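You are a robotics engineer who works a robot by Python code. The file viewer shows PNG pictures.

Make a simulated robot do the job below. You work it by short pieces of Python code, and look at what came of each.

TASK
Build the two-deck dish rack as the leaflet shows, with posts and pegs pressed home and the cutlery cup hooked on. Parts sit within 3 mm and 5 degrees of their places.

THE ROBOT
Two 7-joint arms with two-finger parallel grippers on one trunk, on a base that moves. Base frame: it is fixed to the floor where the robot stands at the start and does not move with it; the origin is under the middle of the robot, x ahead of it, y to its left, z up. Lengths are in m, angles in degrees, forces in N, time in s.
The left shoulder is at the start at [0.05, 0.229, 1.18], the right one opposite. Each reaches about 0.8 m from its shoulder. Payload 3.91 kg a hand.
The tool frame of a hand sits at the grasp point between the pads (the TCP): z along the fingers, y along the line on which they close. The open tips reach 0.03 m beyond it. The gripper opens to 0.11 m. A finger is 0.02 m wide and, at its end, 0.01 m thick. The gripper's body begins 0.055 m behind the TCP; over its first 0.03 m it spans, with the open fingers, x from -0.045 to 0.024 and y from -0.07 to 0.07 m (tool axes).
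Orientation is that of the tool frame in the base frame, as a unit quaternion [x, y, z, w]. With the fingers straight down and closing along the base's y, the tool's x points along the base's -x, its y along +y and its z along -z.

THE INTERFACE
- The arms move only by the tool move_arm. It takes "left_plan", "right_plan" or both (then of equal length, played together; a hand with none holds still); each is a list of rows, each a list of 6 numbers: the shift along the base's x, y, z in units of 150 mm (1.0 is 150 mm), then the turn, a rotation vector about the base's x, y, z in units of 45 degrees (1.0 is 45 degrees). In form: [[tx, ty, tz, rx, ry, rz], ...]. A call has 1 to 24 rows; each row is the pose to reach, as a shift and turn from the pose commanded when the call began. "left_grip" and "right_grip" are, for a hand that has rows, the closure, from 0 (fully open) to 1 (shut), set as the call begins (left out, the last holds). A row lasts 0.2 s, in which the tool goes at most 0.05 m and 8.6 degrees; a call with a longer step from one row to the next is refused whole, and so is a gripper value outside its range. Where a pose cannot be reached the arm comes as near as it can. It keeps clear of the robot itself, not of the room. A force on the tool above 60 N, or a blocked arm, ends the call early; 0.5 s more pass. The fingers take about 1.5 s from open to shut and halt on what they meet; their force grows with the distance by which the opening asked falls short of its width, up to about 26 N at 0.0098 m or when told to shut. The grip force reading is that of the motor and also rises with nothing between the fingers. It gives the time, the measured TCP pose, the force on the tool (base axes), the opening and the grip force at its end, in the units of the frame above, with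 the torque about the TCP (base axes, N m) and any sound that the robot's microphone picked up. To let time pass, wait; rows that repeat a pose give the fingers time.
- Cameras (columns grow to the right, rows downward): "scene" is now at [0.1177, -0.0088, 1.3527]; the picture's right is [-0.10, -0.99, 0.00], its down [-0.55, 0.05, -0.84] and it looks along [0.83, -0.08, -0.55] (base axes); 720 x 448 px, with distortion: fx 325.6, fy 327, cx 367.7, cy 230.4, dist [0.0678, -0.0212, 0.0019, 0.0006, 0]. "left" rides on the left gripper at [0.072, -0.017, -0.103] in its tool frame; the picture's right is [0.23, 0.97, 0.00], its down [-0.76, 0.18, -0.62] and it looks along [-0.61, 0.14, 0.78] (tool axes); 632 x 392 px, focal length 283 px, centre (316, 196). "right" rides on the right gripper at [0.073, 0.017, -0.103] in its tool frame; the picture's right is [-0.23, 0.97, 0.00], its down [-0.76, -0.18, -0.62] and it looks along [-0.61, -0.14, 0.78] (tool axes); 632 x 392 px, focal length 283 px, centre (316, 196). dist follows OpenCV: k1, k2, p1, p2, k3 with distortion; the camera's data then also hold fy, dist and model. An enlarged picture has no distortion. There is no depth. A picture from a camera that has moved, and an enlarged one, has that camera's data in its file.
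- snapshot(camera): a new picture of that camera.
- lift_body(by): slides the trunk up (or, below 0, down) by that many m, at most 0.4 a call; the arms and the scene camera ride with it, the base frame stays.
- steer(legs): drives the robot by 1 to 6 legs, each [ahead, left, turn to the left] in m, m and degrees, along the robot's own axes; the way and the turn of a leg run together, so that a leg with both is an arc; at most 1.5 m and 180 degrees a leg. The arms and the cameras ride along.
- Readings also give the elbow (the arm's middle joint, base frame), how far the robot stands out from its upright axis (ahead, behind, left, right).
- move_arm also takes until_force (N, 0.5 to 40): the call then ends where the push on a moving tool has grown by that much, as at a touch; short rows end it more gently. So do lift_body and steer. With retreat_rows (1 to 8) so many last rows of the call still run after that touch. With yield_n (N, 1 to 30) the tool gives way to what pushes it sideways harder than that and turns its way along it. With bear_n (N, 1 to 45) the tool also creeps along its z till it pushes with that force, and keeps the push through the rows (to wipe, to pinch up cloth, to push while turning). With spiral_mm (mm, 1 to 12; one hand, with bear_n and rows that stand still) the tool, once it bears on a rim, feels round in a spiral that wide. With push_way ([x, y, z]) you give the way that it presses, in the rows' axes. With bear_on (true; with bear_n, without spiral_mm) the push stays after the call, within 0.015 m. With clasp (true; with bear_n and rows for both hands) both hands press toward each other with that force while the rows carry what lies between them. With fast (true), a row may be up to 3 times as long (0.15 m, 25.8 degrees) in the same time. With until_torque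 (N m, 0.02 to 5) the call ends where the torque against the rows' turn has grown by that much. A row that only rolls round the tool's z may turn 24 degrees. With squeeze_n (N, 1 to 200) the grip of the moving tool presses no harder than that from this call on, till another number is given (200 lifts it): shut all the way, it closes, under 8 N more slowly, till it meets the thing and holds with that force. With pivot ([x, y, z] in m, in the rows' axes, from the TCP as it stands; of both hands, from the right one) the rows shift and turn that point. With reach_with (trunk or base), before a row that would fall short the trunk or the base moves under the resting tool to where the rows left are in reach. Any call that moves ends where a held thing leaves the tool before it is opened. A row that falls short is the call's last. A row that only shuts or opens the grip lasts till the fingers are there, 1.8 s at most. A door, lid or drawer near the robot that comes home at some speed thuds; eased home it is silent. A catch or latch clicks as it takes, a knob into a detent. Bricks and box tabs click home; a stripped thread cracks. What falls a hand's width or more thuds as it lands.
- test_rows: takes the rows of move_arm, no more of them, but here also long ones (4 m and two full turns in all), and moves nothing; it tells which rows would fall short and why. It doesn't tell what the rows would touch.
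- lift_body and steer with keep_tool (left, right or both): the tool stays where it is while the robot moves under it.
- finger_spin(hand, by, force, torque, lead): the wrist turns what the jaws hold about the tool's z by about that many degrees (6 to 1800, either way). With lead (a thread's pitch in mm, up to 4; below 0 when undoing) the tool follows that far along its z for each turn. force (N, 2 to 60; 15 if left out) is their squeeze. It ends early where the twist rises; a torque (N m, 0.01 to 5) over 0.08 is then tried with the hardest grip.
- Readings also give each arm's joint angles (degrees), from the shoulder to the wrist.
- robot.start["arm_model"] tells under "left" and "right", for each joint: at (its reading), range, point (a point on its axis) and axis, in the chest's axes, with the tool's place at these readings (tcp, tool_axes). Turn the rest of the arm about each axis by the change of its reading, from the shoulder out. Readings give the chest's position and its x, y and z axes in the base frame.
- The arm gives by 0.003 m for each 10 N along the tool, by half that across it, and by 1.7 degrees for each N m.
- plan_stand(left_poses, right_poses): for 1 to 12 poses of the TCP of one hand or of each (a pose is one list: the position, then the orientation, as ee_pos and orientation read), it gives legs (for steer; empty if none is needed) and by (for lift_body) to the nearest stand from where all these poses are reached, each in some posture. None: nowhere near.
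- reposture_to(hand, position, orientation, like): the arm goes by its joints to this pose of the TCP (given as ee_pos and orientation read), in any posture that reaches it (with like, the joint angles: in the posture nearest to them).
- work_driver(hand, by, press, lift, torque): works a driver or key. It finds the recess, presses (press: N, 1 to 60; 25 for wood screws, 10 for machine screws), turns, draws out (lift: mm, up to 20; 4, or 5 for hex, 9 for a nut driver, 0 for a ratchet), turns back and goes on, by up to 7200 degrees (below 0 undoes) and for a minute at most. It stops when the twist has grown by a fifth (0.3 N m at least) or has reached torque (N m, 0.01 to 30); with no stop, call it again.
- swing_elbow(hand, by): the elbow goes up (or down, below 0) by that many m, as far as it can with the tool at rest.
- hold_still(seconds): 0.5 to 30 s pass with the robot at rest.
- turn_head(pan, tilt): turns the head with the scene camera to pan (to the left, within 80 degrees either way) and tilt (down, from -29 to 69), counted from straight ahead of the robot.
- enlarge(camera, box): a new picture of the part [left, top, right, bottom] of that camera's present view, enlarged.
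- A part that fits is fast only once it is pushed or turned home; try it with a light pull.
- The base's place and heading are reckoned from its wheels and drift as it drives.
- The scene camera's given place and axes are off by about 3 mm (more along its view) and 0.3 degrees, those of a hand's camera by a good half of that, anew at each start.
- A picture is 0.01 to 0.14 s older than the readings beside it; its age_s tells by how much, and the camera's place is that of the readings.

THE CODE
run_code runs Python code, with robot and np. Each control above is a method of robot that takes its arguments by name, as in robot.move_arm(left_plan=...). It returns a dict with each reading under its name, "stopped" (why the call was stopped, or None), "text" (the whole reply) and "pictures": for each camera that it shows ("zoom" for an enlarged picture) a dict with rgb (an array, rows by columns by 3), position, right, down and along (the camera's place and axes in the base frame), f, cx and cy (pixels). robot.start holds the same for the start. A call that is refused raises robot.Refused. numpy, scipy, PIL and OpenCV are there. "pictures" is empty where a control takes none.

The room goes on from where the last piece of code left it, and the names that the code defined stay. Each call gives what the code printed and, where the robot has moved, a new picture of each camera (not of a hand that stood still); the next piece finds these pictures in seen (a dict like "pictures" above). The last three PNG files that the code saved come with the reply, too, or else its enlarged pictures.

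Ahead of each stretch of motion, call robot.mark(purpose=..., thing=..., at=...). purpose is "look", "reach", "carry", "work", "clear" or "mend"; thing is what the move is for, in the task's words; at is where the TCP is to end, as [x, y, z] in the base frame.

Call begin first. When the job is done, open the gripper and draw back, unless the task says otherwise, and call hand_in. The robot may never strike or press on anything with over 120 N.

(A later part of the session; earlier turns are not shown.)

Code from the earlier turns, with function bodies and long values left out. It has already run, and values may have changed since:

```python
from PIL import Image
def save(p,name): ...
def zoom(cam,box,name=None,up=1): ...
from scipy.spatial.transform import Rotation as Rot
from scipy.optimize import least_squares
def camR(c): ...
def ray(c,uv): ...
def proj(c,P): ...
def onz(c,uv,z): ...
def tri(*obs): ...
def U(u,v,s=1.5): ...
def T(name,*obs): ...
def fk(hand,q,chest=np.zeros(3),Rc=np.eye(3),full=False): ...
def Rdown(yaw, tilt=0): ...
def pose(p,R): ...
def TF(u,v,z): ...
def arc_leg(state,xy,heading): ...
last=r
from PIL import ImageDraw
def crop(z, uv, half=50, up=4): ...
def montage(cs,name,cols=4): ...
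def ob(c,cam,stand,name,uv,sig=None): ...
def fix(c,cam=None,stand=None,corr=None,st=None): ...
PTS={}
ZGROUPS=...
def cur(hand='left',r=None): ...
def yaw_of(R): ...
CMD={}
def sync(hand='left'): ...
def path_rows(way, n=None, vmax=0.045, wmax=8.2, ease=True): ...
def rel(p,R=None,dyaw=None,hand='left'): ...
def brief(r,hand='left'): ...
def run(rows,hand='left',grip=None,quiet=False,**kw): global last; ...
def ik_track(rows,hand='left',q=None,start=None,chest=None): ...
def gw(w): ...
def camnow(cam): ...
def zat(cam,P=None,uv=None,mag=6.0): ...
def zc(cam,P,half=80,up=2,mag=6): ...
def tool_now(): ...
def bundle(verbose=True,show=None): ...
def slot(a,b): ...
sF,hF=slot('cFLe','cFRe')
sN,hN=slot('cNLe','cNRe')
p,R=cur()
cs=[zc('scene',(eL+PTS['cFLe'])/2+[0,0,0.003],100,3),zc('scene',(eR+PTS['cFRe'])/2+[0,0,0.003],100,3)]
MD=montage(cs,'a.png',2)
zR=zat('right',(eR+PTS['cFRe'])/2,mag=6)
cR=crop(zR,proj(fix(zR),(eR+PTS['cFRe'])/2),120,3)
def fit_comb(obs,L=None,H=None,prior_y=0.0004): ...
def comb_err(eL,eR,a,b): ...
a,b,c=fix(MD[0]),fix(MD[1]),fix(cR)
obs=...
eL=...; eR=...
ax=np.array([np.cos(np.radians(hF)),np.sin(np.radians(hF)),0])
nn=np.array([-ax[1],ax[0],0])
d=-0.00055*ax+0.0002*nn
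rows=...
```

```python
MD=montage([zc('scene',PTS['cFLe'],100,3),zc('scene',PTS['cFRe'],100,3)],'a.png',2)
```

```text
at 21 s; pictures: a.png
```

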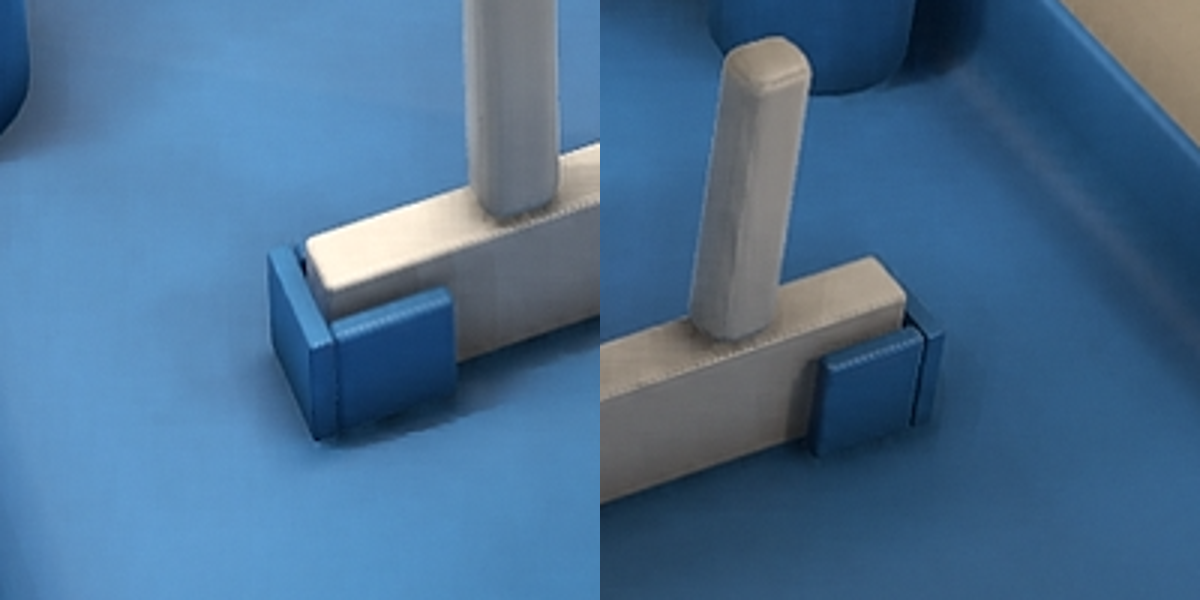

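```python
p=CMD['left'][0]
robot.mark(purpose='clear',thing='first comb',at=list(p+[0,0,0.075]))
r=run([[0]*6],grip=gw(0.032),quiet=True);print(r['left_gripper_width'],r['stopped'])
g=PTS['c1t4']
way=[rel(p+[0,0,0.045],dyaw=0),rel(p+[-0.005,0.03,0.09],dyaw=3),rel(TF(0.78,-0.18,0.955),R=Rdown(150)),rel([g[0]+0.003,g[1]-0.03,0.925],R=Rdown(190)),rel([g[0],g[1],0.89],R=Rdown(193.0)),rel([g[0],g[1],0.840],R=Rdown(193.0))]
rows=path_rows(way,vmax=0.047);print(len(rows))
tr=ik_track(rows)
for q,e,err in tr[::3]+tr[-1:]: print(q.round(0),e,round(err,4))
print((CMD['left'][0]+rows[:,:3]*.15)[[0,1,2,3,4,-6,-5,-4,-3,-2,-1]])
print(robot.test_rows(left_plan=rows.tolist())['text'])
```

```text
0.0317 None
20
[  82.   24. -102.   57.  -88.   73.   -8.] [ 0.6926 -0.1033  1.1376] 0.0
[  91.   41. -102.   80.  -87.   79.    5.] [ 0.7001 -0.0102  1.1838] 0.0
[  95.   65. -103.   97.  -89.   81.   15.] [0.6602 0.1123 1.1901] 0.0
[  97.   86. -104.  102.  -91.   83.   16.] [0.5857 0.1993 1.1825] 0.0
[  97.  101. -103.   95.  -92.   84.   13.] [0.5176 0.2407 1.173 ] 0.0
[  97.  106. -105.   75.  -90.   81.    7.] [0.4929 0.2503 1.1692] 0.0
[  98.   99. -128.   55.  -72.   65.   -3.] [0.5267 0.2362 1.1662] 0.0
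[  97.   97. -133.   53.  -67.   62.   -5.] [0.5354 0.2318 1.1662] 0.0
[[ 0.8302 -0.3554  0.8608]
 [ 0.8298 -0.3531  0.8971]
 [ 0.8251 -0.3244  0.9305]
 [ 0.8202 -0.2799  0.9392]
 [ 0.8162 -0.2347  0.9448]
 [ 0.7919  0.2203  0.9413]
 [ 0.7899  0.2653  0.9336]
 [ 0.787   0.3088  0.9209]
 [ 0.7847  0.3305  0.8834]
 [ 0.7847  0.3305  0.8537]
 [ 0.7847  0.3305  0.84  ]]
every row is in reach
at 22 s; pictures: scene, left
```

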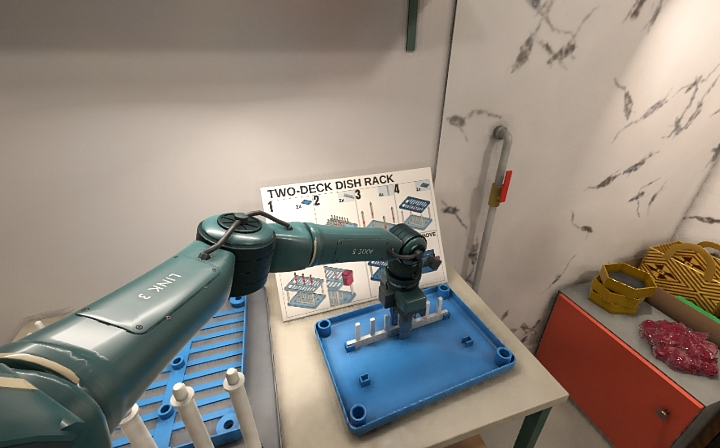

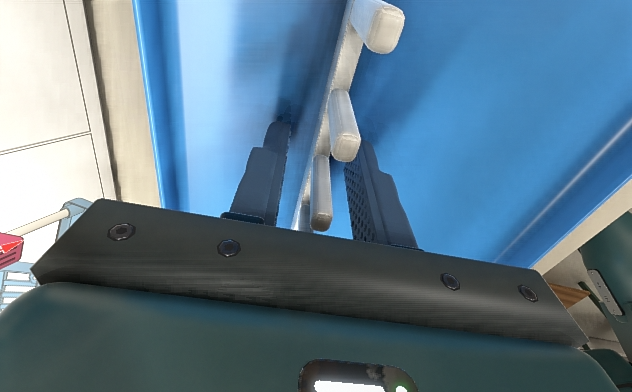

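```python
way=[rel(p+[0,0,0.055],dyaw=0),rel(p+[-0.005,0.025,0.10],dyaw=3),rel(TF(0.78,-0.18,0.965),R=Rdown(150)),rel([g[0]+0.003,g[1]-0.028,0.95],R=Rdown(190)),rel([g[0],g[1],0.915],R=Rdown(193.0)),rel([g[0],g[1],0.840],R=Rdown(193.0))]
rows=path_rows(way,vmax=0.044);print(len(rows))
robot.mark(purpose='reach',thing='second comb',at=[g[0],g[1],0.84])
r=run(rows)
p,R=tool_now();print(R.T@(g-p))
if r['stopped'] is None and np.linalg.norm((g-p)[:2])<0.002:
    r=run([[0]*6],grip=1.0)
```

```text
22
t 27.1 stopped: None | pos [0.784  0.3311 0.8409] yaw -167.37 z-axis [-0.0024  0.0038 -1.    ] 
  F [0.6, 0.3, 0.7] M [-0.02, -0.02, -0.02] w 0.0317 gf 0.0 
  q [93.8, 96.6, -130.0, 53.1, -66.8, 61.6, -5.1] elbow [0.5365, 0.2291, 1.167] chest [0.2287, -0.2108, 1.1799]
  > left joints allow a turn about the tool's z of: [160.0, -170.0]
[ 0.0005  0.0006 -0.0262]
t 27.8 stopped: None | pos [0.7842 0.331  0.8409] yaw -167.26 z-axis [-0.0002  0.002  -1.    ] 
  F [0.7, -0.1, 1.0] M [0.01, 0.02, 0.04] w 0.0078 gf 25.9 
  q [93.8, 96.6, -130.0, 53.1, -66.7, 61.5, -5.1] elbow [0.5365, 0.2291, 1.167] chest [0.2287, -0.2108, 1.1799]
  > left_mean force: [0.24, -0.16, 0.02]
  > right_mean force: [0.15, 0.01, 0.2]
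  > left joints allow a turn about the tool's z of: [160.0, -170.0]
at 28 s; pictures: scene, left
```

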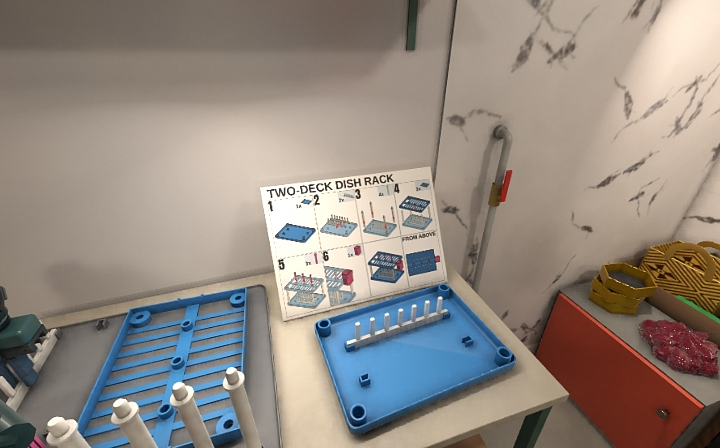

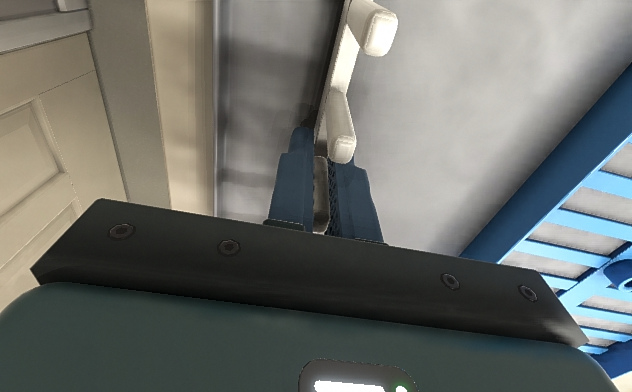

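```python
p=CMD['left'][0]
tgt=sN-0.0005*ax
way=[rel(p+[0,0,0.06],dyaw=0),rel(p+[0.003,-0.025,0.115],dyaw=-3),rel(TF(0.79,-0.12,0.97),R=Rdown(148)),rel(TF(0.68,-0.42,0.95),R=Rdown(111)),rel([tgt[0],tgt[1],0.905],R=Rdown(hN)),rel([tgt[0],tgt[1],0.868],R=Rdown(hN))]
rows=path_rows(way);print(len(rows))
tr=ik_track(rows)
for q,e,err in tr[::4]+tr[-1:]: print(q.round(0),e,round(err,4))
assert min(e[2] for q,e,err in tr)>1.12 and len(rows)<=24
robot.mark(purpose='carry',thing='second comb',at=[sN[0],sN[1],0.841])
r=run(rows)
p,R=cur()
eL=p+R@[-0.12,0,0.036];eR=p+R@[0.12,0,0.036]
MD=montage([zc('scene',(eL+PTS['cNLe'])/2+[0,0,0.003],100,3),zc('scene',(eR+PTS['cNRe'])/2+[0,0,0.003],100,3)],'a.png',2)
cR=zc('right',(eR+PTS['cNRe'])/2,120,3);save(cR,'b.png')
for c,k,e in zip(MD,('cNL','cNR'),(eL,eR)):
    print(k,[proj(fix(c),PTS[k+s]).round(1) for s in 'enf'],proj(fix(c),e))
print([proj(fix(cR),PTS['cNR'+s]).round(1) for s in 'enf'])
```

```text
21
[  95.  100. -123.   56.  -74.   66.   -2.] [0.5226 0.2393 1.1661] 0.0
[ 95. 106. -98.  81. -91.  87.   5.] [0.4917 0.252  1.171 ] 0.0
[ 95.  95. -98. 101. -91.  87.   5.] [0.547  0.2269 1.1764] 0.0
[ 94.  73. -99. 108. -91.  84.   9.] [0.6375 0.1475 1.1835] 0.0
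[ 90.  42. -99.  94. -90.  82.  12.] [ 0.6995 -0.0036  1.1777] 0.0
[  82.   25. -100.   74.  -93.   75.    9.] [ 0.6944 -0.0947  1.1373] 0.0
[  82.   25. -100.   74.  -93.   75.    9.] [ 0.6944 -0.0947  1.1373] 0.0
t 33.4 stopped: None | pos [ 0.7557 -0.3778  0.8692] yaw 106.83 z-axis [ 0. -0. -1.] 
  F [-0.8, 1.1, -0.9] M [0.0, -0.01, 0.01] w 0.0075 gf 26.0 
  q [80.8, 25.3, -99.8, 74.1, -94.5, 74.5, 8.6] elbow [0.6928, -0.0927, 1.14] chest [0.2281, -0.2114, 1.189]
  > left joints allow a turn about the tool's z of: [180.0, -160.0]
cNL [array([295.1, 377.1]), array([457.5, 371. ]), array([412.8, 275.8])] [308.0767 261.2587]
cNR [array([896.8, 364.3]), array([817.9, 443.6]), array([755.2, 367.6])] [897.4915 272.7176]
[array([291.3, 323.4]), array([412.5, 152.9]), array([500.5, 212.1])]
at 33 s; pictures: scene, left, a.png, b.png
```

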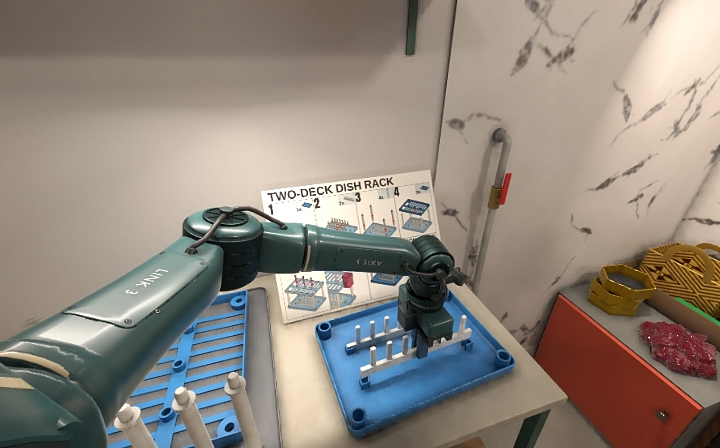

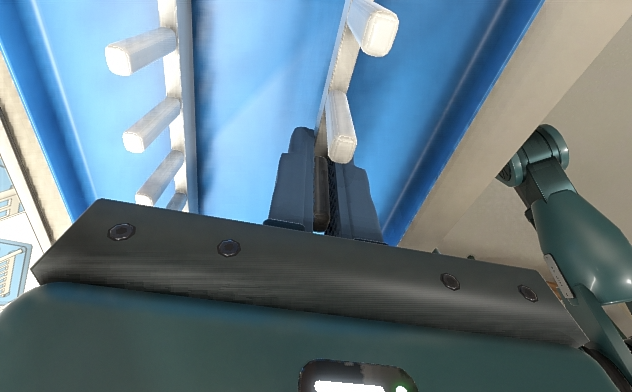

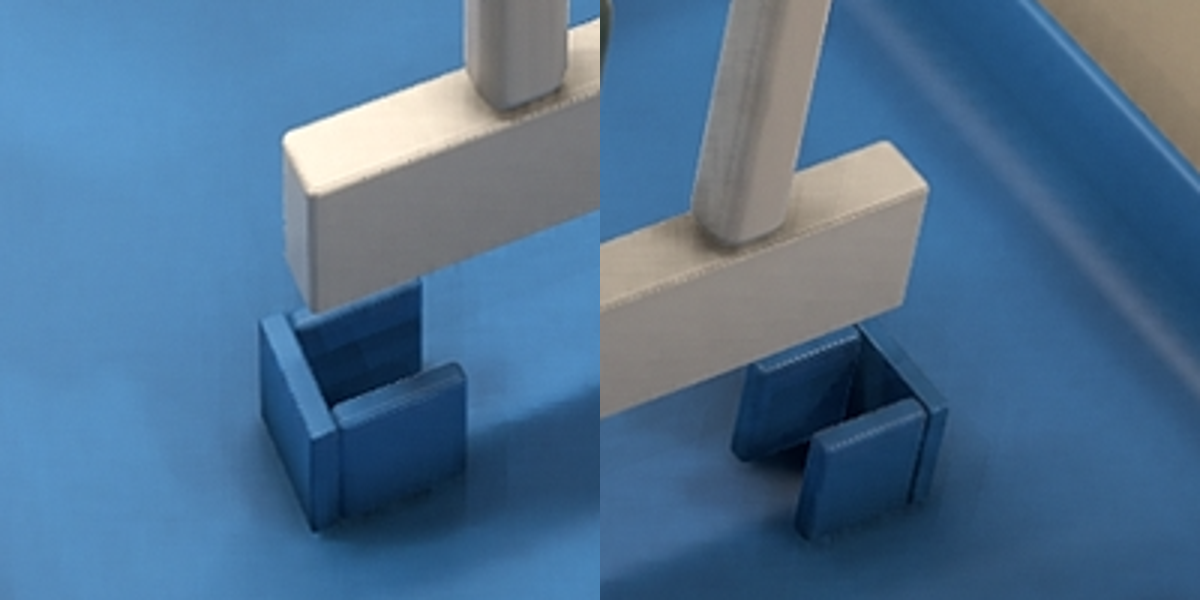

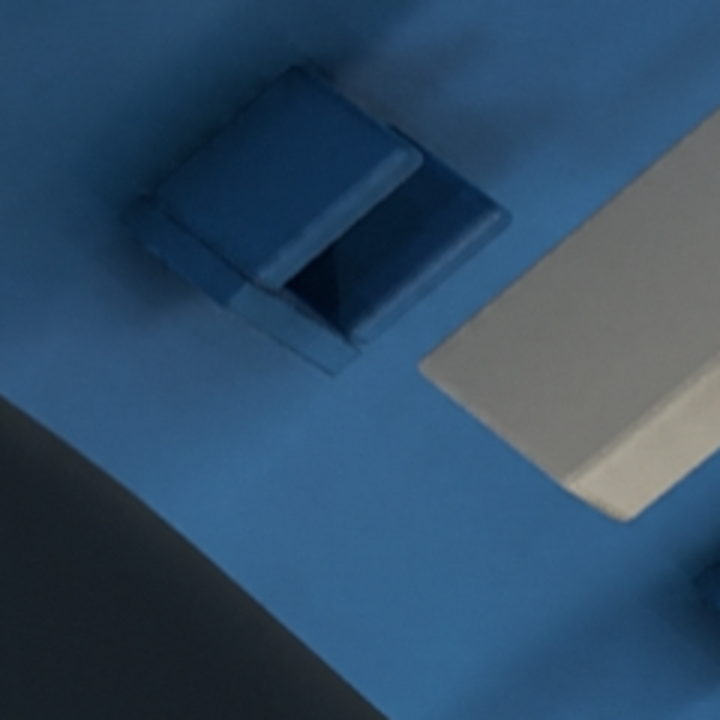

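```python
a,b,c=fix(MD[0]),fix(MD[1]),fix(cR)
a['cx']+=1.5;a['cy']-=0.5;b['cx']+=1;b['cy']+=1;c['cx']+=1.5;c['cy']+=4
obs=[(a,(-1,-1,1),(282,134)),(a,(-1,1,1),(308,194)),(a,(-1,1,0),(310,315)),(a,(-1,-1,0),(286,256)),
     (b,(1,-1,1),(888,140)),(b,(1,1,1),(930,187)),(b,(1,1,0),(904,304)),
     (c,(1,1,0),(417,367)),(c,(1,1,1),(566,489)),(c,(1,-1,1),(627,523))]
for py in (0.005,0.0004):
    eL,eR,x=fit_comb(obs,prior_y=py);m,dy=comb_err(eL,eR,'cNLe','cNRe')
print(CMD['left'][0],yaw_of(CMD['left'][1]),tool_now()[1][:,2],yaw_of(tool_now()[1]))
```

```text
comb in tool [-1.4864 -0.3262 38.1022] pitch,yaw [ 0.382  -0.1972] L,H [0.2397 0.019 ] res [-2.  -1.4  1.5  3.6  2.6  1.7 -2.4 -4.5 -1.8 -2.2  1.1  1.6  0.6  1.3 -1.7  0.5 -0.1 -3.4  1.6  3.2]
along 1.18 across -1.97 mm, yaw -0.08, bottom above clip L 11.7 R 13.9
comb in tool [-1.5593 -0.1706 37.8762] pitch,yaw [ 0.293  -0.2542] L,H [0.2398 0.019 ] res [-1.9 -1.5  1.7  3.6  2.5  1.8 -2.6 -4.4 -1.6 -2.1  1.3  1.7  0.6  1.4 -1.4  0.3 -0.2 -3.3  1.6  3.2]
along 1.26 across -1.81 mm, yaw -0.02, bottom above clip L 12.1 R 13.9
[ 0.7543 -0.3785  0.868 ] 107.04061648749298 [ 0.0021 -0.0021 -1.    ] 106.76270693207938
at 33 s; pictures: none, as the robot has not moved
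```

```python
p,R=cur()
want=p-0.0012*ax+0.00185*nn
d=want-p
rows=[np.r_[(d*k+[0,0,-z])/.15,0,0,0.12/45*k] for k,z in [(0.6,0.003),(1,0.007),(1,0.008)]]
r=run(rows)
p,R=cur();e=want-p;e[2]=0;print('left',e@ax*1000,e@nn*1000)
if np.linalg.norm(e)<0.0012:
    rows=[np.r_[(e+[0,0,-z])/.15,0,0,0] for z in [0.002,0.006,0.010,0.014,0.018,0.021,0.024]]
    r=run(rows,until_force=4)
MD=montage([zc('scene',PTS['cNLe'],100,3),zc('scene',PTS['cNRe'],100,3)],'a.png',2)
```

```text
t 35.0 stopped: None | pos [ 0.7536 -0.379   0.86  ] yaw 106.83 z-axis [ 0.0016 -0.0012 -1.    ] 
  F [-0.1, 0.1, -0.3] M [-0.03, 0.0, -0.01] w 0.0075 gf 26.2 
  q [79.9, 24.7, -100.1, 73.4, -95.1, 73.6, 8.7] elbow [0.6901, -0.0938, 1.1352] chest [0.2281, -0.2113, 1.189]
  > left joints allow a turn about the tool's z of: [180.0, -160.0]
left -0.666172395464009 -0.5090311758506219
t 37.1 stopped: stopped in row 7 (left hand): the force on the tool changed by as much as was asked; the commanded pose now lies on the row's line, as far along as the tool got | pos [ 0.7529 -0.3801  0.8399] yaw 106.83 z-axis [ 0.0012  0.0016 -1.    ] 
  F [-0.6, -0.4, -0.5] M [0.1, 0.05, -0.02] w 0.0075 gf 25.8 
  q [78.0, 23.6, -100.5, 71.0, -95.8, 72.0, 7.9] elbow [0.6865, -0.1003, 1.1231] chest [0.228, -0.2114, 1.189]
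  > left joints allow a turn about the tool's z of: [180.0, -160.0]
  > stopped in row 7 (left hand): the force on the tool changed by as much as was asked; the commanded pose now lies on the row's line, as far along as the tool got
at 37 s; pictures: scene, left, a.png
```

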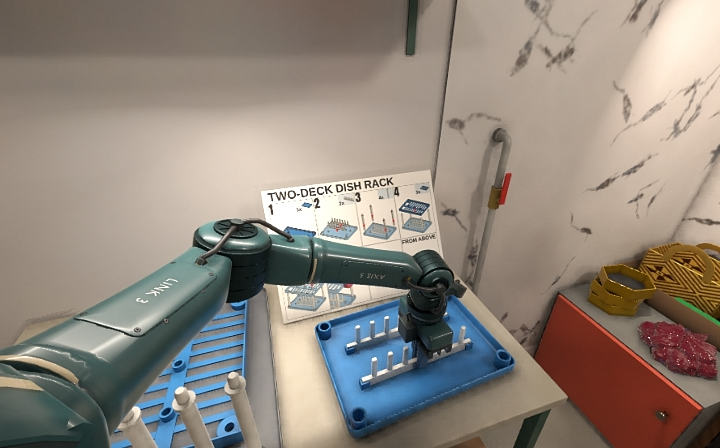

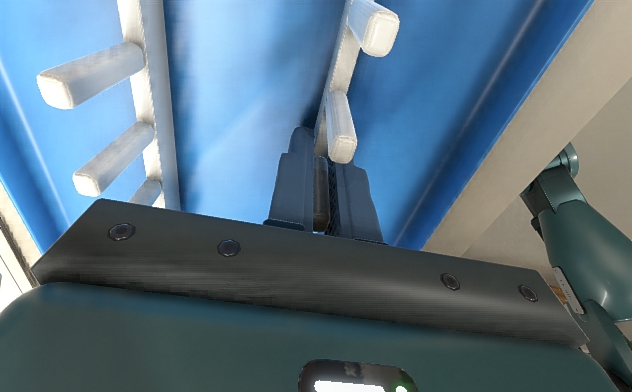

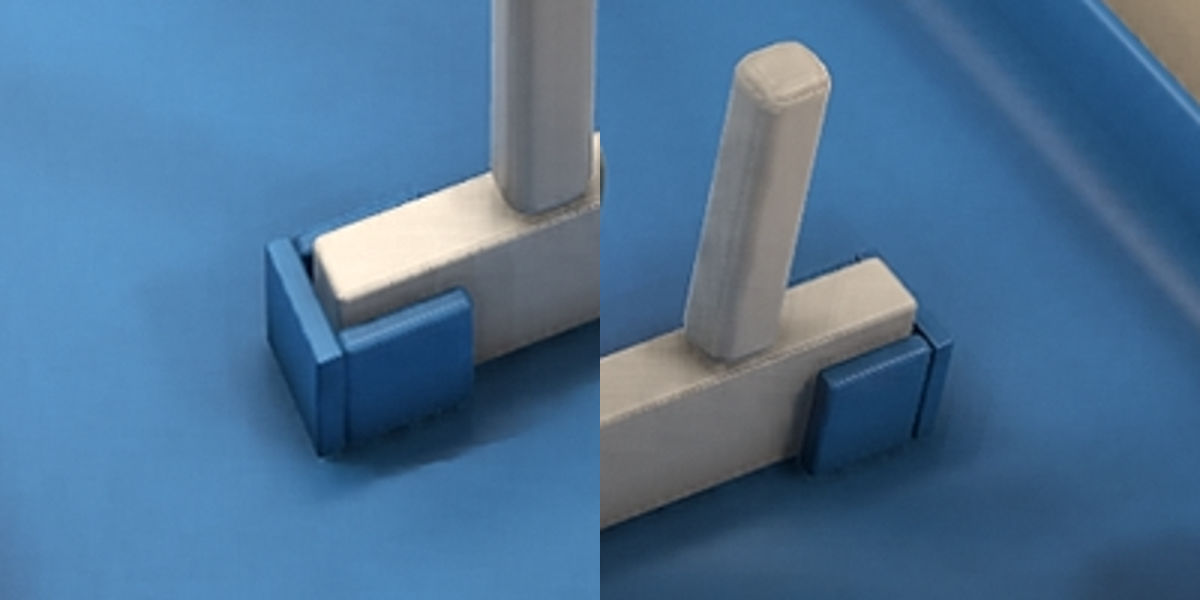

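```python
rc=fix(camnow('right'),'right')
for uv in [(0,140),(80,168),(150,195),(20,45),(218,142),(262,50),(165,0),(235,145)]: print(uv,onz(rc,uv,0))
def chest_at(u,v,hrel,z):
    return TF(u,v,z),Rot.from_euler('z',13.2+hrel,degrees=True).as_matrix()
chB=chest_at(0.145,-0.59,-30,1.279)
q=np.array(last['left_joint angles']);p,R=cur()
Rc=np.array(last['chest axes']).T;pl=Rc.T@(p-np.array(last['chest position']));Rl=Rc.T@R
st=(chB[0]+chB[1]@pl,chB[1]@Rl);print(st[0],yaw_of(st[1]))
def sim(targets,st,q,ch):
    for n,P,yaw in targets:
        rv=np.degrees(Rot.from_matrix(Rdown(yaw)@st[1].T).as_rotvec())
        rows=path_rows([np.r_[np.array(P)-st[0],rv]]);o=ik_track(rows,q=q,start=st,chest=ch);q=o[-1][0]
        print(n,q.round(0),o[-1][1],round(o[-1][2],4));st=(np.array(P),Rdown(yaw))
    return q
def at(k,z): return np.r_[PTS[k][:2],z]
tg=[('up',at('NL',1.09),120)]
for a,b in zip(('post4','post3','post2','post1'),('FR','NR','FL','NL')):
    tg+=[(a,at(a,1.028),120),('up',at(a,1.11),120),(b+'hi',at(b,1.10),120),(b,at(b,1.03),120)]
q=sim(tg,st,q,chB)
Zp=zat('scene',PTS['post4']-[0,0,0.02],mag=6);save(crop(Zp,proj(fix(Zp),PTS['post4']-[0,0,0.012]),150,3),'a.png')
```

```text
(0, 140) [-0.2122 -2.0885  0.    ]
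(80, 168) [ 0.1075 -1.9877  0.    ]
(150, 195) [ 0.4359 -1.9032  0.    ]
(20, 45) [-0.247 -1.551  0.   ]
(218, 142) [ 0.5169 -1.3647  0.    ]
(262, 50) [ 0.4156 -0.9053  0.    ]
(165, 0) [ 0.0761 -1.0223  0.    ]
(235, 145) [ 0.5827 -1.3206  0.    ]
[ 0.8264 -0.5706  0.9298] 121.60617847521443
up [ 97. 100. -96. 134. -90.  91.  -9.] [ 0.4485 -0.0315  1.273 ] 0.0
post4 [  92.  123. -104.  123.  -97.   81.  -43.] [ 0.3202 -0.034   1.2683] 0.0
up [ 94. 124. -88. 124. -89.  96. -43.] [ 0.3173 -0.0346  1.2691] 0.0
FRhi [ 91.  28. -90.  54. -89.  91. -18.] [ 0.6975 -0.2932  1.2854] 0.0
FR [ 85.  28. -92.  53. -91.  84. -18.] [ 0.697  -0.2968  1.2529] 0.0
post3 [ 81. 126. -98. 115. -92.  74. -54.] [ 0.3076 -0.0378  1.3015] 0.0
up [ 81. 129. -83. 116. -85.  88. -55.] [ 0.2958 -0.042   1.309 ] 0.0
NRhi [ 83.  37. -79. 104. -94.  98.  23.] [ 0.686  -0.2466  1.2507] 0.0
NR [  76.   37.  -83.  103. -101.   91.   22.] [ 0.6809 -0.245   1.2198] 0.0
post2 [ 70. 127. -95. 106. -84.  67. -66.] [ 0.3114 -0.0413  1.3356] 0.0
up [ 69. 131. -81. 107. -79.  79. -67.] [ 0.2932 -0.0503  1.3512] 0.0
FLhi [ 68.  74. -61.  85. -96.  98. -34.] [ 0.5672 -0.0829  1.2515] 0.0
FL [ 61.  74. -64.  84. -97.  87. -35.] [ 0.5649 -0.0833  1.2372] 0.0
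post1 [ 56. 126. -93.  95. -71.  58. -80.] [ 0.334  -0.0446  1.3693] 0.0
up [ 54. 132. -81.  96. -68.  70. -81.] [ 0.312  -0.0586  1.394 ] 0.0
NLhi [ 37. 106. -41. 134. -83.  79. -10.] [ 0.4482 -0.0384  1.3443] 0.0
NL [ 31. 101. -50. 133. -95.  70.  -7.] [ 0.4676 -0.0391  1.3239] 0.0
at 37 s; pictures: a.png
```

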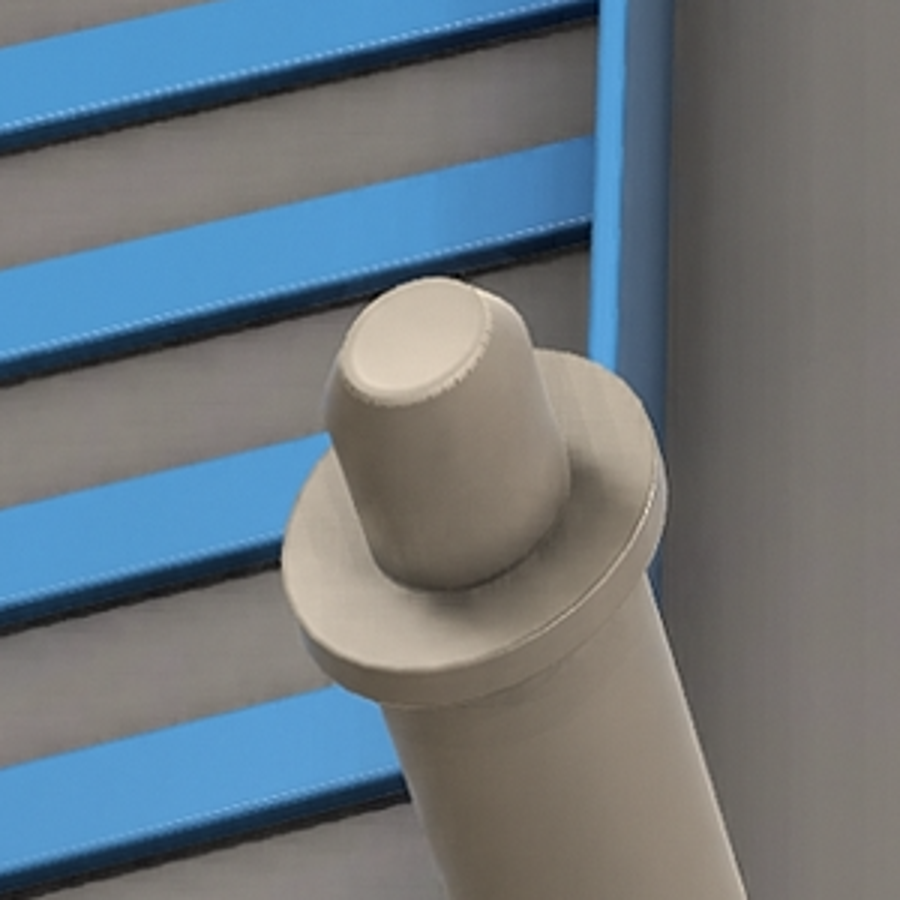

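```python
cp=fix(crop(Zp,proj(fix(Zp),PTS['post4']-[0,0,0.012]),150,3))
def circ_res(c,pts,ctr,rad): return [np.linalg.norm((onz(c,uv,ctr[2])-ctr)[:2])-rad for uv in pts]
G=[[(342,365),(390,405),(460,378),(490,320),(440,277),(370,312)],[(380,570),(440,589),(520,560),(568,490)],[(281,560),(300,630),(390,669),(500,648),(600,575),(655,470),(620,385),(550,352),(320,470)],[(305,650),(380,703),(470,695),(590,630),(667,500)]]
z0=PTS['post4'][2]
f=lambda x:np.concatenate([circ_res(cp,G[0],np.r_[x[:2],z0],x[2]),circ_res(cp,G[1],np.r_[x[:2],x[3]],x[4]),circ_res(cp,G[2],np.r_[x[:2],x[3]],x[5]),circ_res(cp,G[3],np.r_[x[:2],x[6]],x[5])])*1000
s=least_squares(f,[*PTS['post4'][:2],.004,z0-.018,.006,.0115,z0-.022],x_scale=1e-3);print(s.x,z0,np.abs(s.fun).max())
p=CMD['left'][0]
robot.mark(purpose='clear',thing='second comb',at=list(p+[0,0,0.09]))
r=run([[0]*6],grip=gw(0.032),quiet=True);print(r['left_gripper_width'],r['stopped'])
last=robot.lift_body(by=0.09);brief(last)
robot.mark(purpose='reach',thing='first post',at=list(at('post4',1.03)))
leg=arc_leg(last,TF(0.145,-0.59,0),13.2-30);print(leg)
last=robot.steer(legs=[leg]);brief(last);print(last['robot x, y, heading'])
last=robot.turn_head(pan=44,tilt=45);sync()
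```

```text
[ 0.6088 -0.1008  0.0046  0.9976  0.0063  0.0118  0.994 ] 1.015101030085331 0.45446137320393626
0.0319 None
t 39.5 stopped: None | pos [ 0.754  -0.3801  0.9301] yaw 106.83 z-axis [ 0.0012  0.0016 -1.    ] 
  F [-0.4, 0.6, 0.1] M [0.03, 0.01, 0.05] w 0.0319 gf 0.1 
  q [77.9, 23.5, -100.7, 70.9, -95.9, 71.8, 7.8] elbow [0.6868, -0.1013, 1.2161] chest [0.2287, -0.2108, 1.2808]
[0.17973215726623842, -0.2837555438116347, 14.899999999999999]
t 42.9 stopped: None | pos [ 0.824  -0.5751  0.9301] yaw 121.59 z-axis [ 0. -0. -1.] 
  F [0.2, -0.8, 0.0] M [0.02, -0.02, 0.04] w 0.0319 gf 0.1 
  q [77.9, 23.6, -100.6, 71.0, -95.9, 71.9, 7.9] elbow [0.6907, -0.3224, 1.213] chest [0.2746, -0.5449, 1.2796]
[0.2754, -0.5449, -17.0]
at 44 s; pictures: scene, right, left
```

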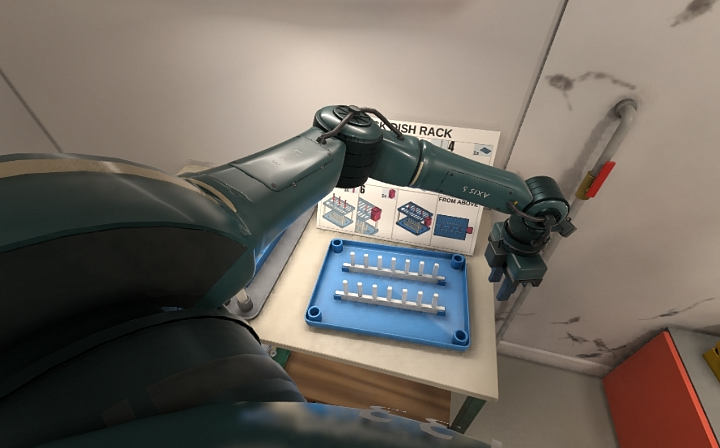

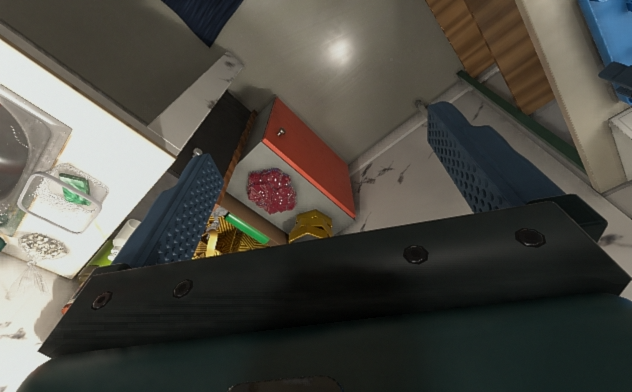

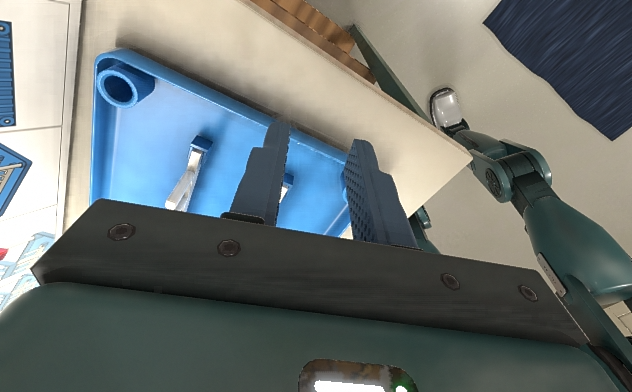

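```python
ks=('NL','FL','FR','NR')
cs=[zc('scene',PTS[k],80,2) for k in ks]+[zc('scene',PTS[k],80,2) for k in('cFLe','cFRe','cNLe','cNRe')]
ME=montage(cs,'a.png')
cL=zc('left',PTS['FR'],190,2,mag=5);save(cL,'b.png')
```

```text
at 44 s; pictures: a.png, b.png
```

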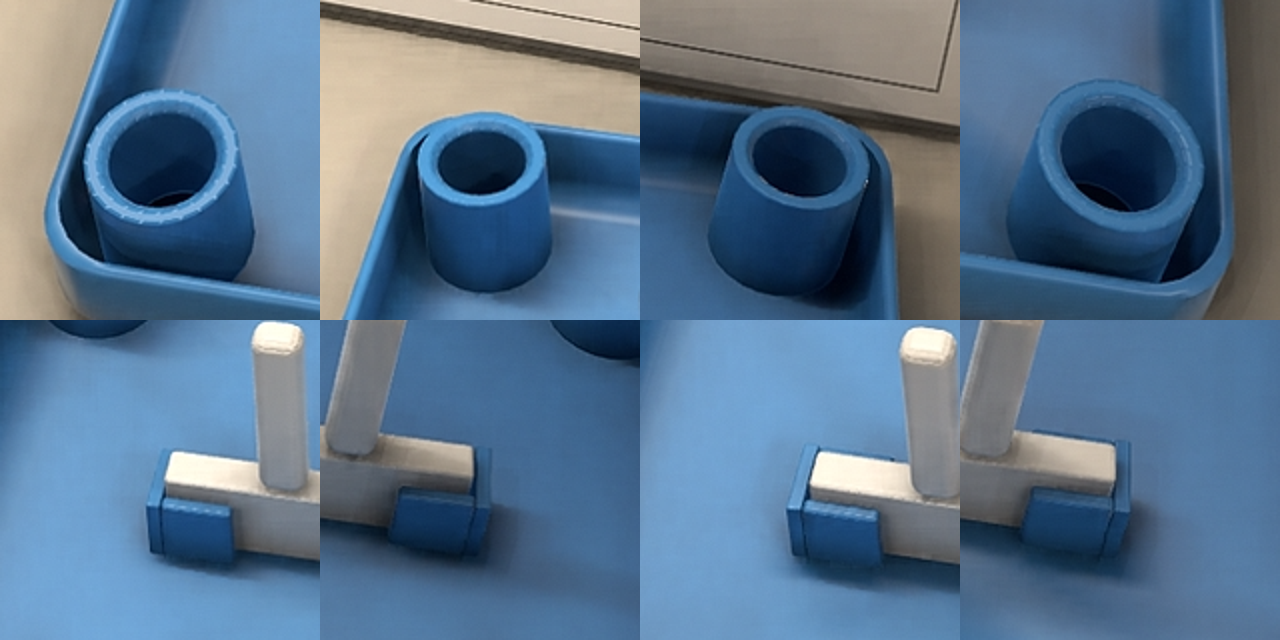

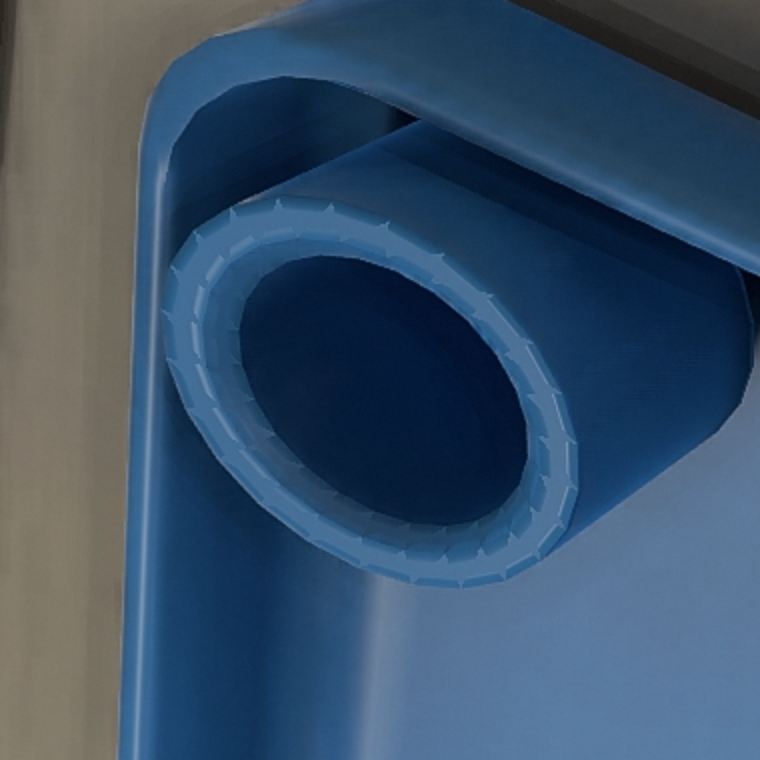

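```python
for k,c,uv in zip(ks,ME,[(162,156.5),(482.5,159),(800,157.5),(1119,155)]): ob(c,'scene','B',k,uv)
ob(cL,'left','B','FR',(370,395),.0008)
REF='B'
bundle(show=['NL','FL','FR','NR','ds2','post1','post2','post3','post4','peg1'])
YP=120.
g=PTS['post4']
way=[rel(TF(0.665,-0.70,1.02),R=Rdown(YP)),rel(TF(0.62,-0.50,1.085),R=Rdown(YP)),rel([g[0]+0.004,g[1]-0.03,1.08],R=Rdown(YP)),rel([g[0],g[1],1.062],R=Rdown(YP))]
rows=path_rows(way);print(len(rows))
tr=ik_track(rows)
for q,e,err in tr[::3]+tr[-1:]: print(q.round(0),e,round(err,4))
print(robot.test_rows(left_plan=rows.tolist())['text'])
r=run(rows)
```

```text
rms 0.6677729702250143
 outlier ds1 scene 0 [-3.0236 -0.6788]
scene [ 0.5389 -1.9034  0.5416] [ 0.0479 -0.124   0.0036] sd [0.7295 0.8296 0.8205]
left [-1.2821 -0.0284  0.7608] [-0.0993  0.0347  0.0552] sd [0.3097 0.4881 0.8114]
right [-0.6902  0.6912  1.6291] [0.1012 0.0815 0.0683] sd [0.9646 0.9844 1.6437]
stand 0 [1.7304 2.1841] 0.019334859518713977
stand A [0.8198 0.3165] 0.02069842049857876
  view left [0.4161 0.1281 1.1992] [-0.05 -0.01 -0.04]
  view left [ 0.6499 -0.3204  1.1983] [-0.05 -0.06 -0.01]
  view left [0.8233 0.0798 1.1722] [0.16 0.01 0.13]
  view left [0.8718 0.2845 1.0184] [-0.01  0.06 -0.01]
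  view left [ 0.8776 -0.6269  1.035 ] [-0.01  0.   -0.01]
  view right [ 0.3311 -0.2308  1.2077] [ 0.03 -0.   -0.  ]
  view right [ 0.3906 -0.5826  1.2072] [-0.01  0.02  0.01]
  view scene [ 0.1177 -0.0088  1.3527] [0.02 0.   0.03]
  view scene [ 0.3422 -0.2355  1.3538] [-0.02 -0.03  0.01]
  view scene [ 0.3424 -0.2356  1.3562] [ 0.02 -0.02 -0.04]
  view scene [ 0.3751 -0.5168  1.4358] [-0.02  0.04 -0.01]
NL [ 0.6533 -0.2515  0.8305] [0.6 0.8 1. ]
FL [ 0.8447 -0.1928  0.8305] [0.7 0.8 1. ]
FR [ 0.9326 -0.4798  0.8306] [0.5 0.6 1. ]
NR [ 0.741  -0.5386  0.8306] [0.5 0.6 1. ]
ds2 [0.7936 0.0822 0.822 ] [1.1 0.8 0.9]
post1 [0.5723 0.0611 1.0151] [1.1 1.  0.9]
post2 [0.5847 0.0073 1.0152] [1.  1.  0.9]
post3 [ 0.5971 -0.0466  1.0152] [0.9 0.9 0.9]
post4 [ 0.6099 -0.1001  1.0151] [0.9 0.9 0.9]
peg1 [0.5248 0.2848 0.8853] [1.4 1.1 0.9]
16
[  80.   26. -100.   74.  -95.   74.    9.] [ 0.6939 -0.3118  1.2247] 0.0
[ 89.  41. -98.  95. -92.  82.  11.] [ 0.6798 -0.2304  1.2723] 0.0
[ 94.  64. -97. 116. -90.  86.   8.] [ 0.6146 -0.1266  1.2882] 0.0
[ 96.  90. -97. 128. -91.  89.  -4.] [ 0.4994 -0.0499  1.2793] 0.0
[ 96. 116. -96. 131. -92.  91. -28.] [ 0.3626 -0.0313  1.2658] 0.0
[ 95. 125. -98. 123. -95.  88. -45.] [ 0.3156 -0.0391  1.263 ] 0.0
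[ 95. 125. -98. 123. -95.  88. -45.] [ 0.3156 -0.0391  1.263 ] 0.0
every row is in reach
t 47.7 stopped: None | pos [ 0.6087 -0.0989  1.0627] yaw 120.16 z-axis [ 0.0007 -0.0027 -1.    ] 
  F [0.6, 0.5, 0.5] M [0.01, 0.0, -0.02] w 0.0319 gf 0.0 
  q [92.9, 124.6, -95.9, 122.7, -93.2, 87.8, -44.7] elbow [0.3139, -0.0385, 1.263] chest [0.274, -0.5451, 1.2758]
  > left joints allow a turn about the tool's z of: [120.0, -220.0]
at 48 s; pictures: scene, left
```

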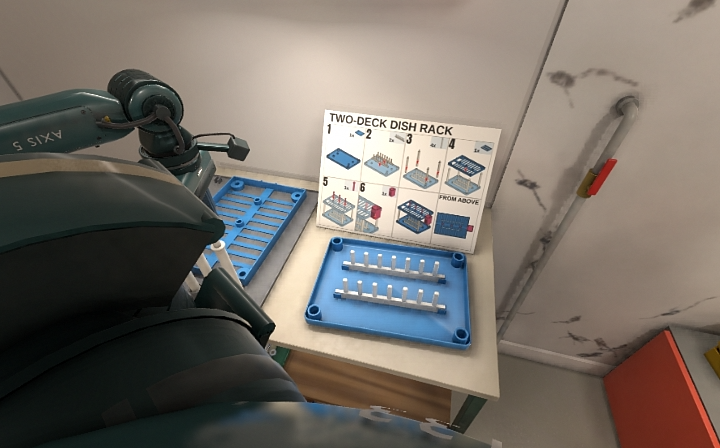

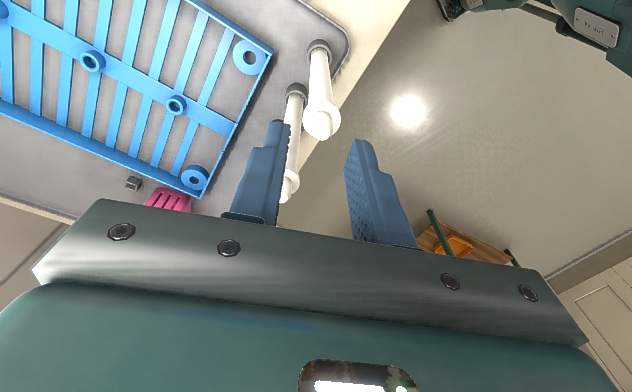

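```python
def circle(ctr,rad,n=48,axis=None):
    a=np.linspace(0,2*np.pi,n+1);P=np.c_[np.cos(a),np.sin(a),0*a]*rad
    return P+np.array(ctr)
def overlay(c,curves,col=(0,255,0),dots=True):
    im=Image.fromarray(np.asarray(c['rgb']).astype('uint8')).copy();d=ImageDraw.Draw(im);cf=fix(c)
    for C in curves:
        uv=proj(cf,np.atleast_2d(C))
        for u,v in uv: d.ellipse([u-1,v-1,u+1,v+1],fill=col)
    o=dict(c);o['rgb']=np.array(im);return o
g=PTS['post4']
c1=zc('left',g-[0,0,0.008],160,2,mag=5);c2=zc('left',at('post4',0.826),160,2,mag=6)
MF=montage([overlay(c1,[circle(g,.0046,24),circle(g-[0,0,.0175],.0117,36)]),overlay(c2,[circle(at('post4',0.829),.0085,24),circle(at('post4',0.829),.0135,24)])],'a.png',2)
dNR=PTS['dNL']+PTS['dFR']-PTS['dFL']
MG=montage([zc('left',P,80,2,mag=4) for P in (dNR,PTS['dNL'],PTS['ds1'],PTS['ds2'])],'b.png')
```

```text
at 48 s; pictures: a.png, b.png
```

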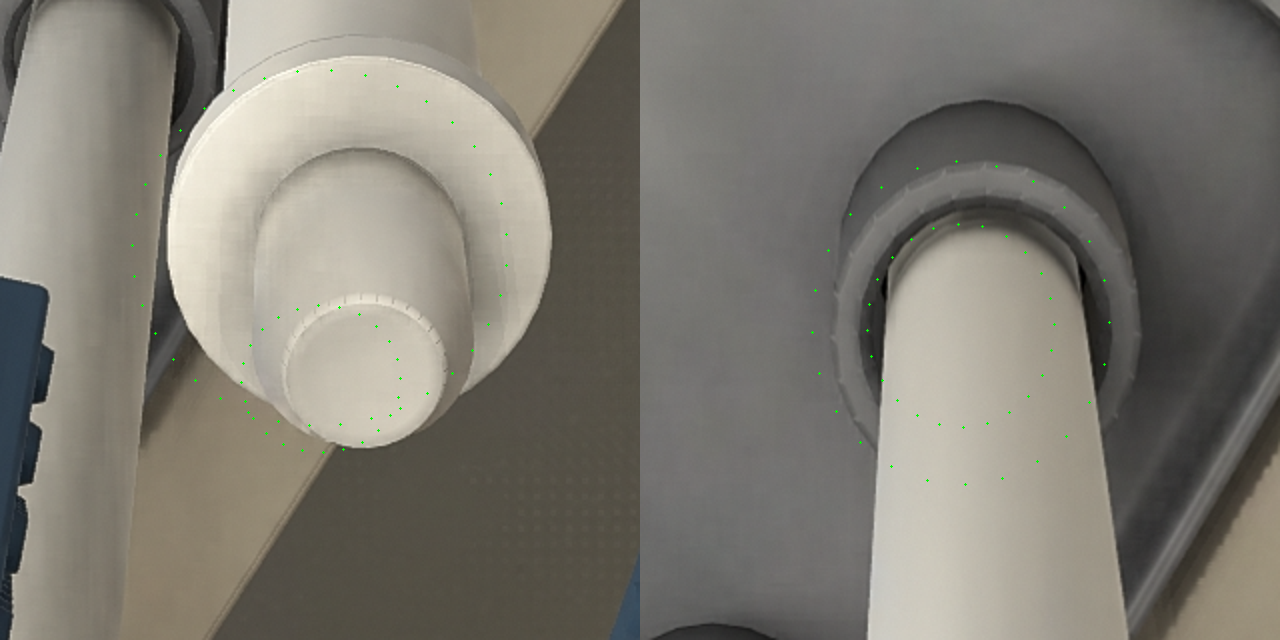

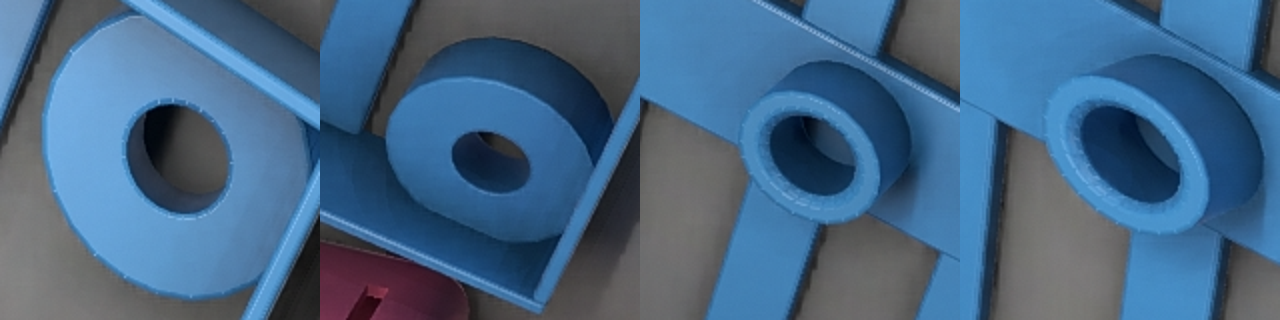

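```python
ob(MF[0],'left','B','post4',(365,373),.001)
for k,c,uv in zip(('dNR','dNL','ds1','ds2'),MG,[(178,158),(491,162),(811,157.5),(1128,154.5)]): ob(c,'left','B',k,uv,.0006)
PTS['dNR']=dNR;ZGROUPS[3].append('dNR')
bundle(show=['NL','FL','FR','NR','dNR','dNL','dFL','dFR','ds2','post1','post2','post3','post4','peg1'])
c=fix(MF[0]);p,R=tool_now()
top=onz(c,(365,373),PTS['post4'][2]);print('top',top,R.T@(top-p))
col=[(167,240),(360,56),(551,232),(500,104),(215,112),(230,366),(500,366)]
s=least_squares(lambda x:np.array(circ_res(c,col,np.r_[x[:2],PTS['post4'][2]-.0175],x[2]))*1e3,[*top[:2],.0117],x_scale=1e-3);print('collar',s.x,s.fun.round(2))
c2f=fix(MF[1]);hold=[(832,330),(1141,330),(985,162),(880,205),(1095,212),(860,420),(1118,420)]
s=least_squares(lambda x:np.array(circ_res(c2f,hold,np.r_[x[:2],0.829],x[2]))*1e3,[*top[:2],.0135],x_scale=1e-3);print('holder',s.x,s.fun.round(2))
```

```text
rms 0.7075524634604949
 outlier ds1 scene 0 [-3.138  -0.6307]
scene [ 0.833  -1.3076  0.7282] [ 0.0173 -0.1013  0.0402] sd [0.6764 0.7944 0.7411]
left [-1.6088 -0.0807  0.9919] [-0.1018 -0.0445  0.0653] sd [0.278  0.4724 0.7703]
right [-0.4966  0.7626  1.7422] [0.1128 0.0647 0.0885] sd [0.9404 0.9958 1.6322]
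stand 0 [ 0.842  -0.7305] 0.15561855244037967
stand A [ 0.1269 -2.1545] 0.1428687959308669
  view left [0.4161 0.1281 1.1992] [-0.04  0.   -0.05]
  view left [ 0.6499 -0.3204  1.1983] [-0.04 -0.05 -0.02]
  view left [ 0.6601 -0.1541  1.1667] [-0.01 -0.    0.01]
  view left [0.8233 0.0798 1.1722] [0.15 0.01 0.12]
  view left [0.8718 0.2845 1.0184] [-0.01  0.05 -0.  ]
  view left [ 0.8776 -0.6269  1.035 ] [-0.02 -0.02 -0.02]
  view right [ 0.3311 -0.2308  1.2077] [ 0.03 -0.01 -0.  ]
  view right [ 0.3906 -0.5826  1.2072] [-0.01  0.02  0.02]
  view scene [ 0.1177 -0.0088  1.3527] [0.01 0.02 0.02]
  view scene [ 0.3422 -0.2355  1.3538] [-0.03 -0.02 -0.  ]
  view scene [ 0.3424 -0.2356  1.3562] [ 0.01 -0.01 -0.07]
  view scene [ 0.3751 -0.5168  1.4358] [0.02 0.   0.04]
NL [ 0.6525 -0.253   0.831 ] [0.4 0.4 0.9]
FL [ 0.8437 -0.1941  0.831 ] [0.5 0.5 0.9]
FR [ 0.9321 -0.4803  0.831 ] [0.4 0.5 0.9]
NR [ 0.7407 -0.5394  0.8311] [0.5 0.4 0.9]
dNR [ 0.6639 -0.0458  0.8175] [0.5 0.4 0.9]
dNL [0.6266 0.1508 0.8175] [0.6 0.5 0.9]
dFL [0.9202 0.2074 0.8176] [0.7 0.6 0.9]
dFR [0.9582 0.0112 0.8175] [0.7 0.6 0.9]
ds2 [0.7926 0.0808 0.8217] [0.6 0.5 0.8]
post1 [0.5708 0.059  1.015 ] [0.6 0.5 0.9]
post2 [0.5833 0.0052 1.0151] [0.5 0.5 0.8]
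post3 [ 0.5959 -0.0485  1.0151] [0.4 0.4 0.8]
post4 [ 0.6085 -0.102   1.0151] [0.3 0.3 0.8]
peg1 [0.5227 0.2827 0.885 ] [0.7 0.6 0.9]
top [ 0.6084 -0.1021  1.0151] [0.0025 0.0018 0.0476]
collar [ 0.6086 -0.1023  0.012 ] [ 0.1  -0.24 -0.18  0.11  0.23 -0.26  0.25]
holder [ 0.6077 -0.1013  0.014 ] [ 0.07 -0.   -0.05  0.23 -0.2  -0.23  0.19]
at 48 s; pictures: none, as the robot has not moved
```

```python
def goto_meas(P,R=None,vmax=0.03,**kw):
    p,Rm=tool_now() if R is not None else cur()
    rv=np.degrees(Rot.from_matrix(R@Rm.T).as_rotvec()) if R is not None else np.zeros(3)
    return run(path_rows([np.r_[np.array(P)-p,rv]],vmax=vmax),**kw)
r=goto_meas([0.6085,-0.1021,1.029],vmax=0.025)
r=run([[0]*6],grip=1.0)
GR=cur()
```

```text
t 48.7 stopped: None | pos [ 0.6092 -0.1032  1.0288] yaw 120.10 z-axis [ 0.0007 -0.0027 -1.    ] 
  F [-0.2, -0.9, -0.1] M [0.0, 0.0, 0.0] w 0.0319 gf 0.0 
  q [91.3, 123.5, -102.0, 122.4, -96.4, 81.2, -43.6] elbow [0.3185, -0.0365, 1.2668] chest [0.274, -0.5451, 1.2759]
  > left joints allow a turn about the tool's z of: [130.0, -220.0]
t 49.4 stopped: None | pos [ 0.6091 -0.1032  1.0288] yaw 120.10 z-axis [ 0.0007 -0.0027 -1.    ] 
  F [-0.3, -1.6, -0.4] M [-0.01, 0.02, 0.04] w 0.0114 gf 25.7 
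  q [91.3, 123.5, -102.0, 122.4, -96.4, 81.1, -43.6] elbow [0.3185, -0.0365, 1.2668] chest [0.2739, -0.5451, 1.2759]
  > left_mean force: [0.05, -0.09, 0.1]
  > right_mean force: [0.36, 0.16, 0.25]
  > left joints allow a turn about the tool's z of: [130.0, -220.0]
at 49 s; pictures: scene, left
```

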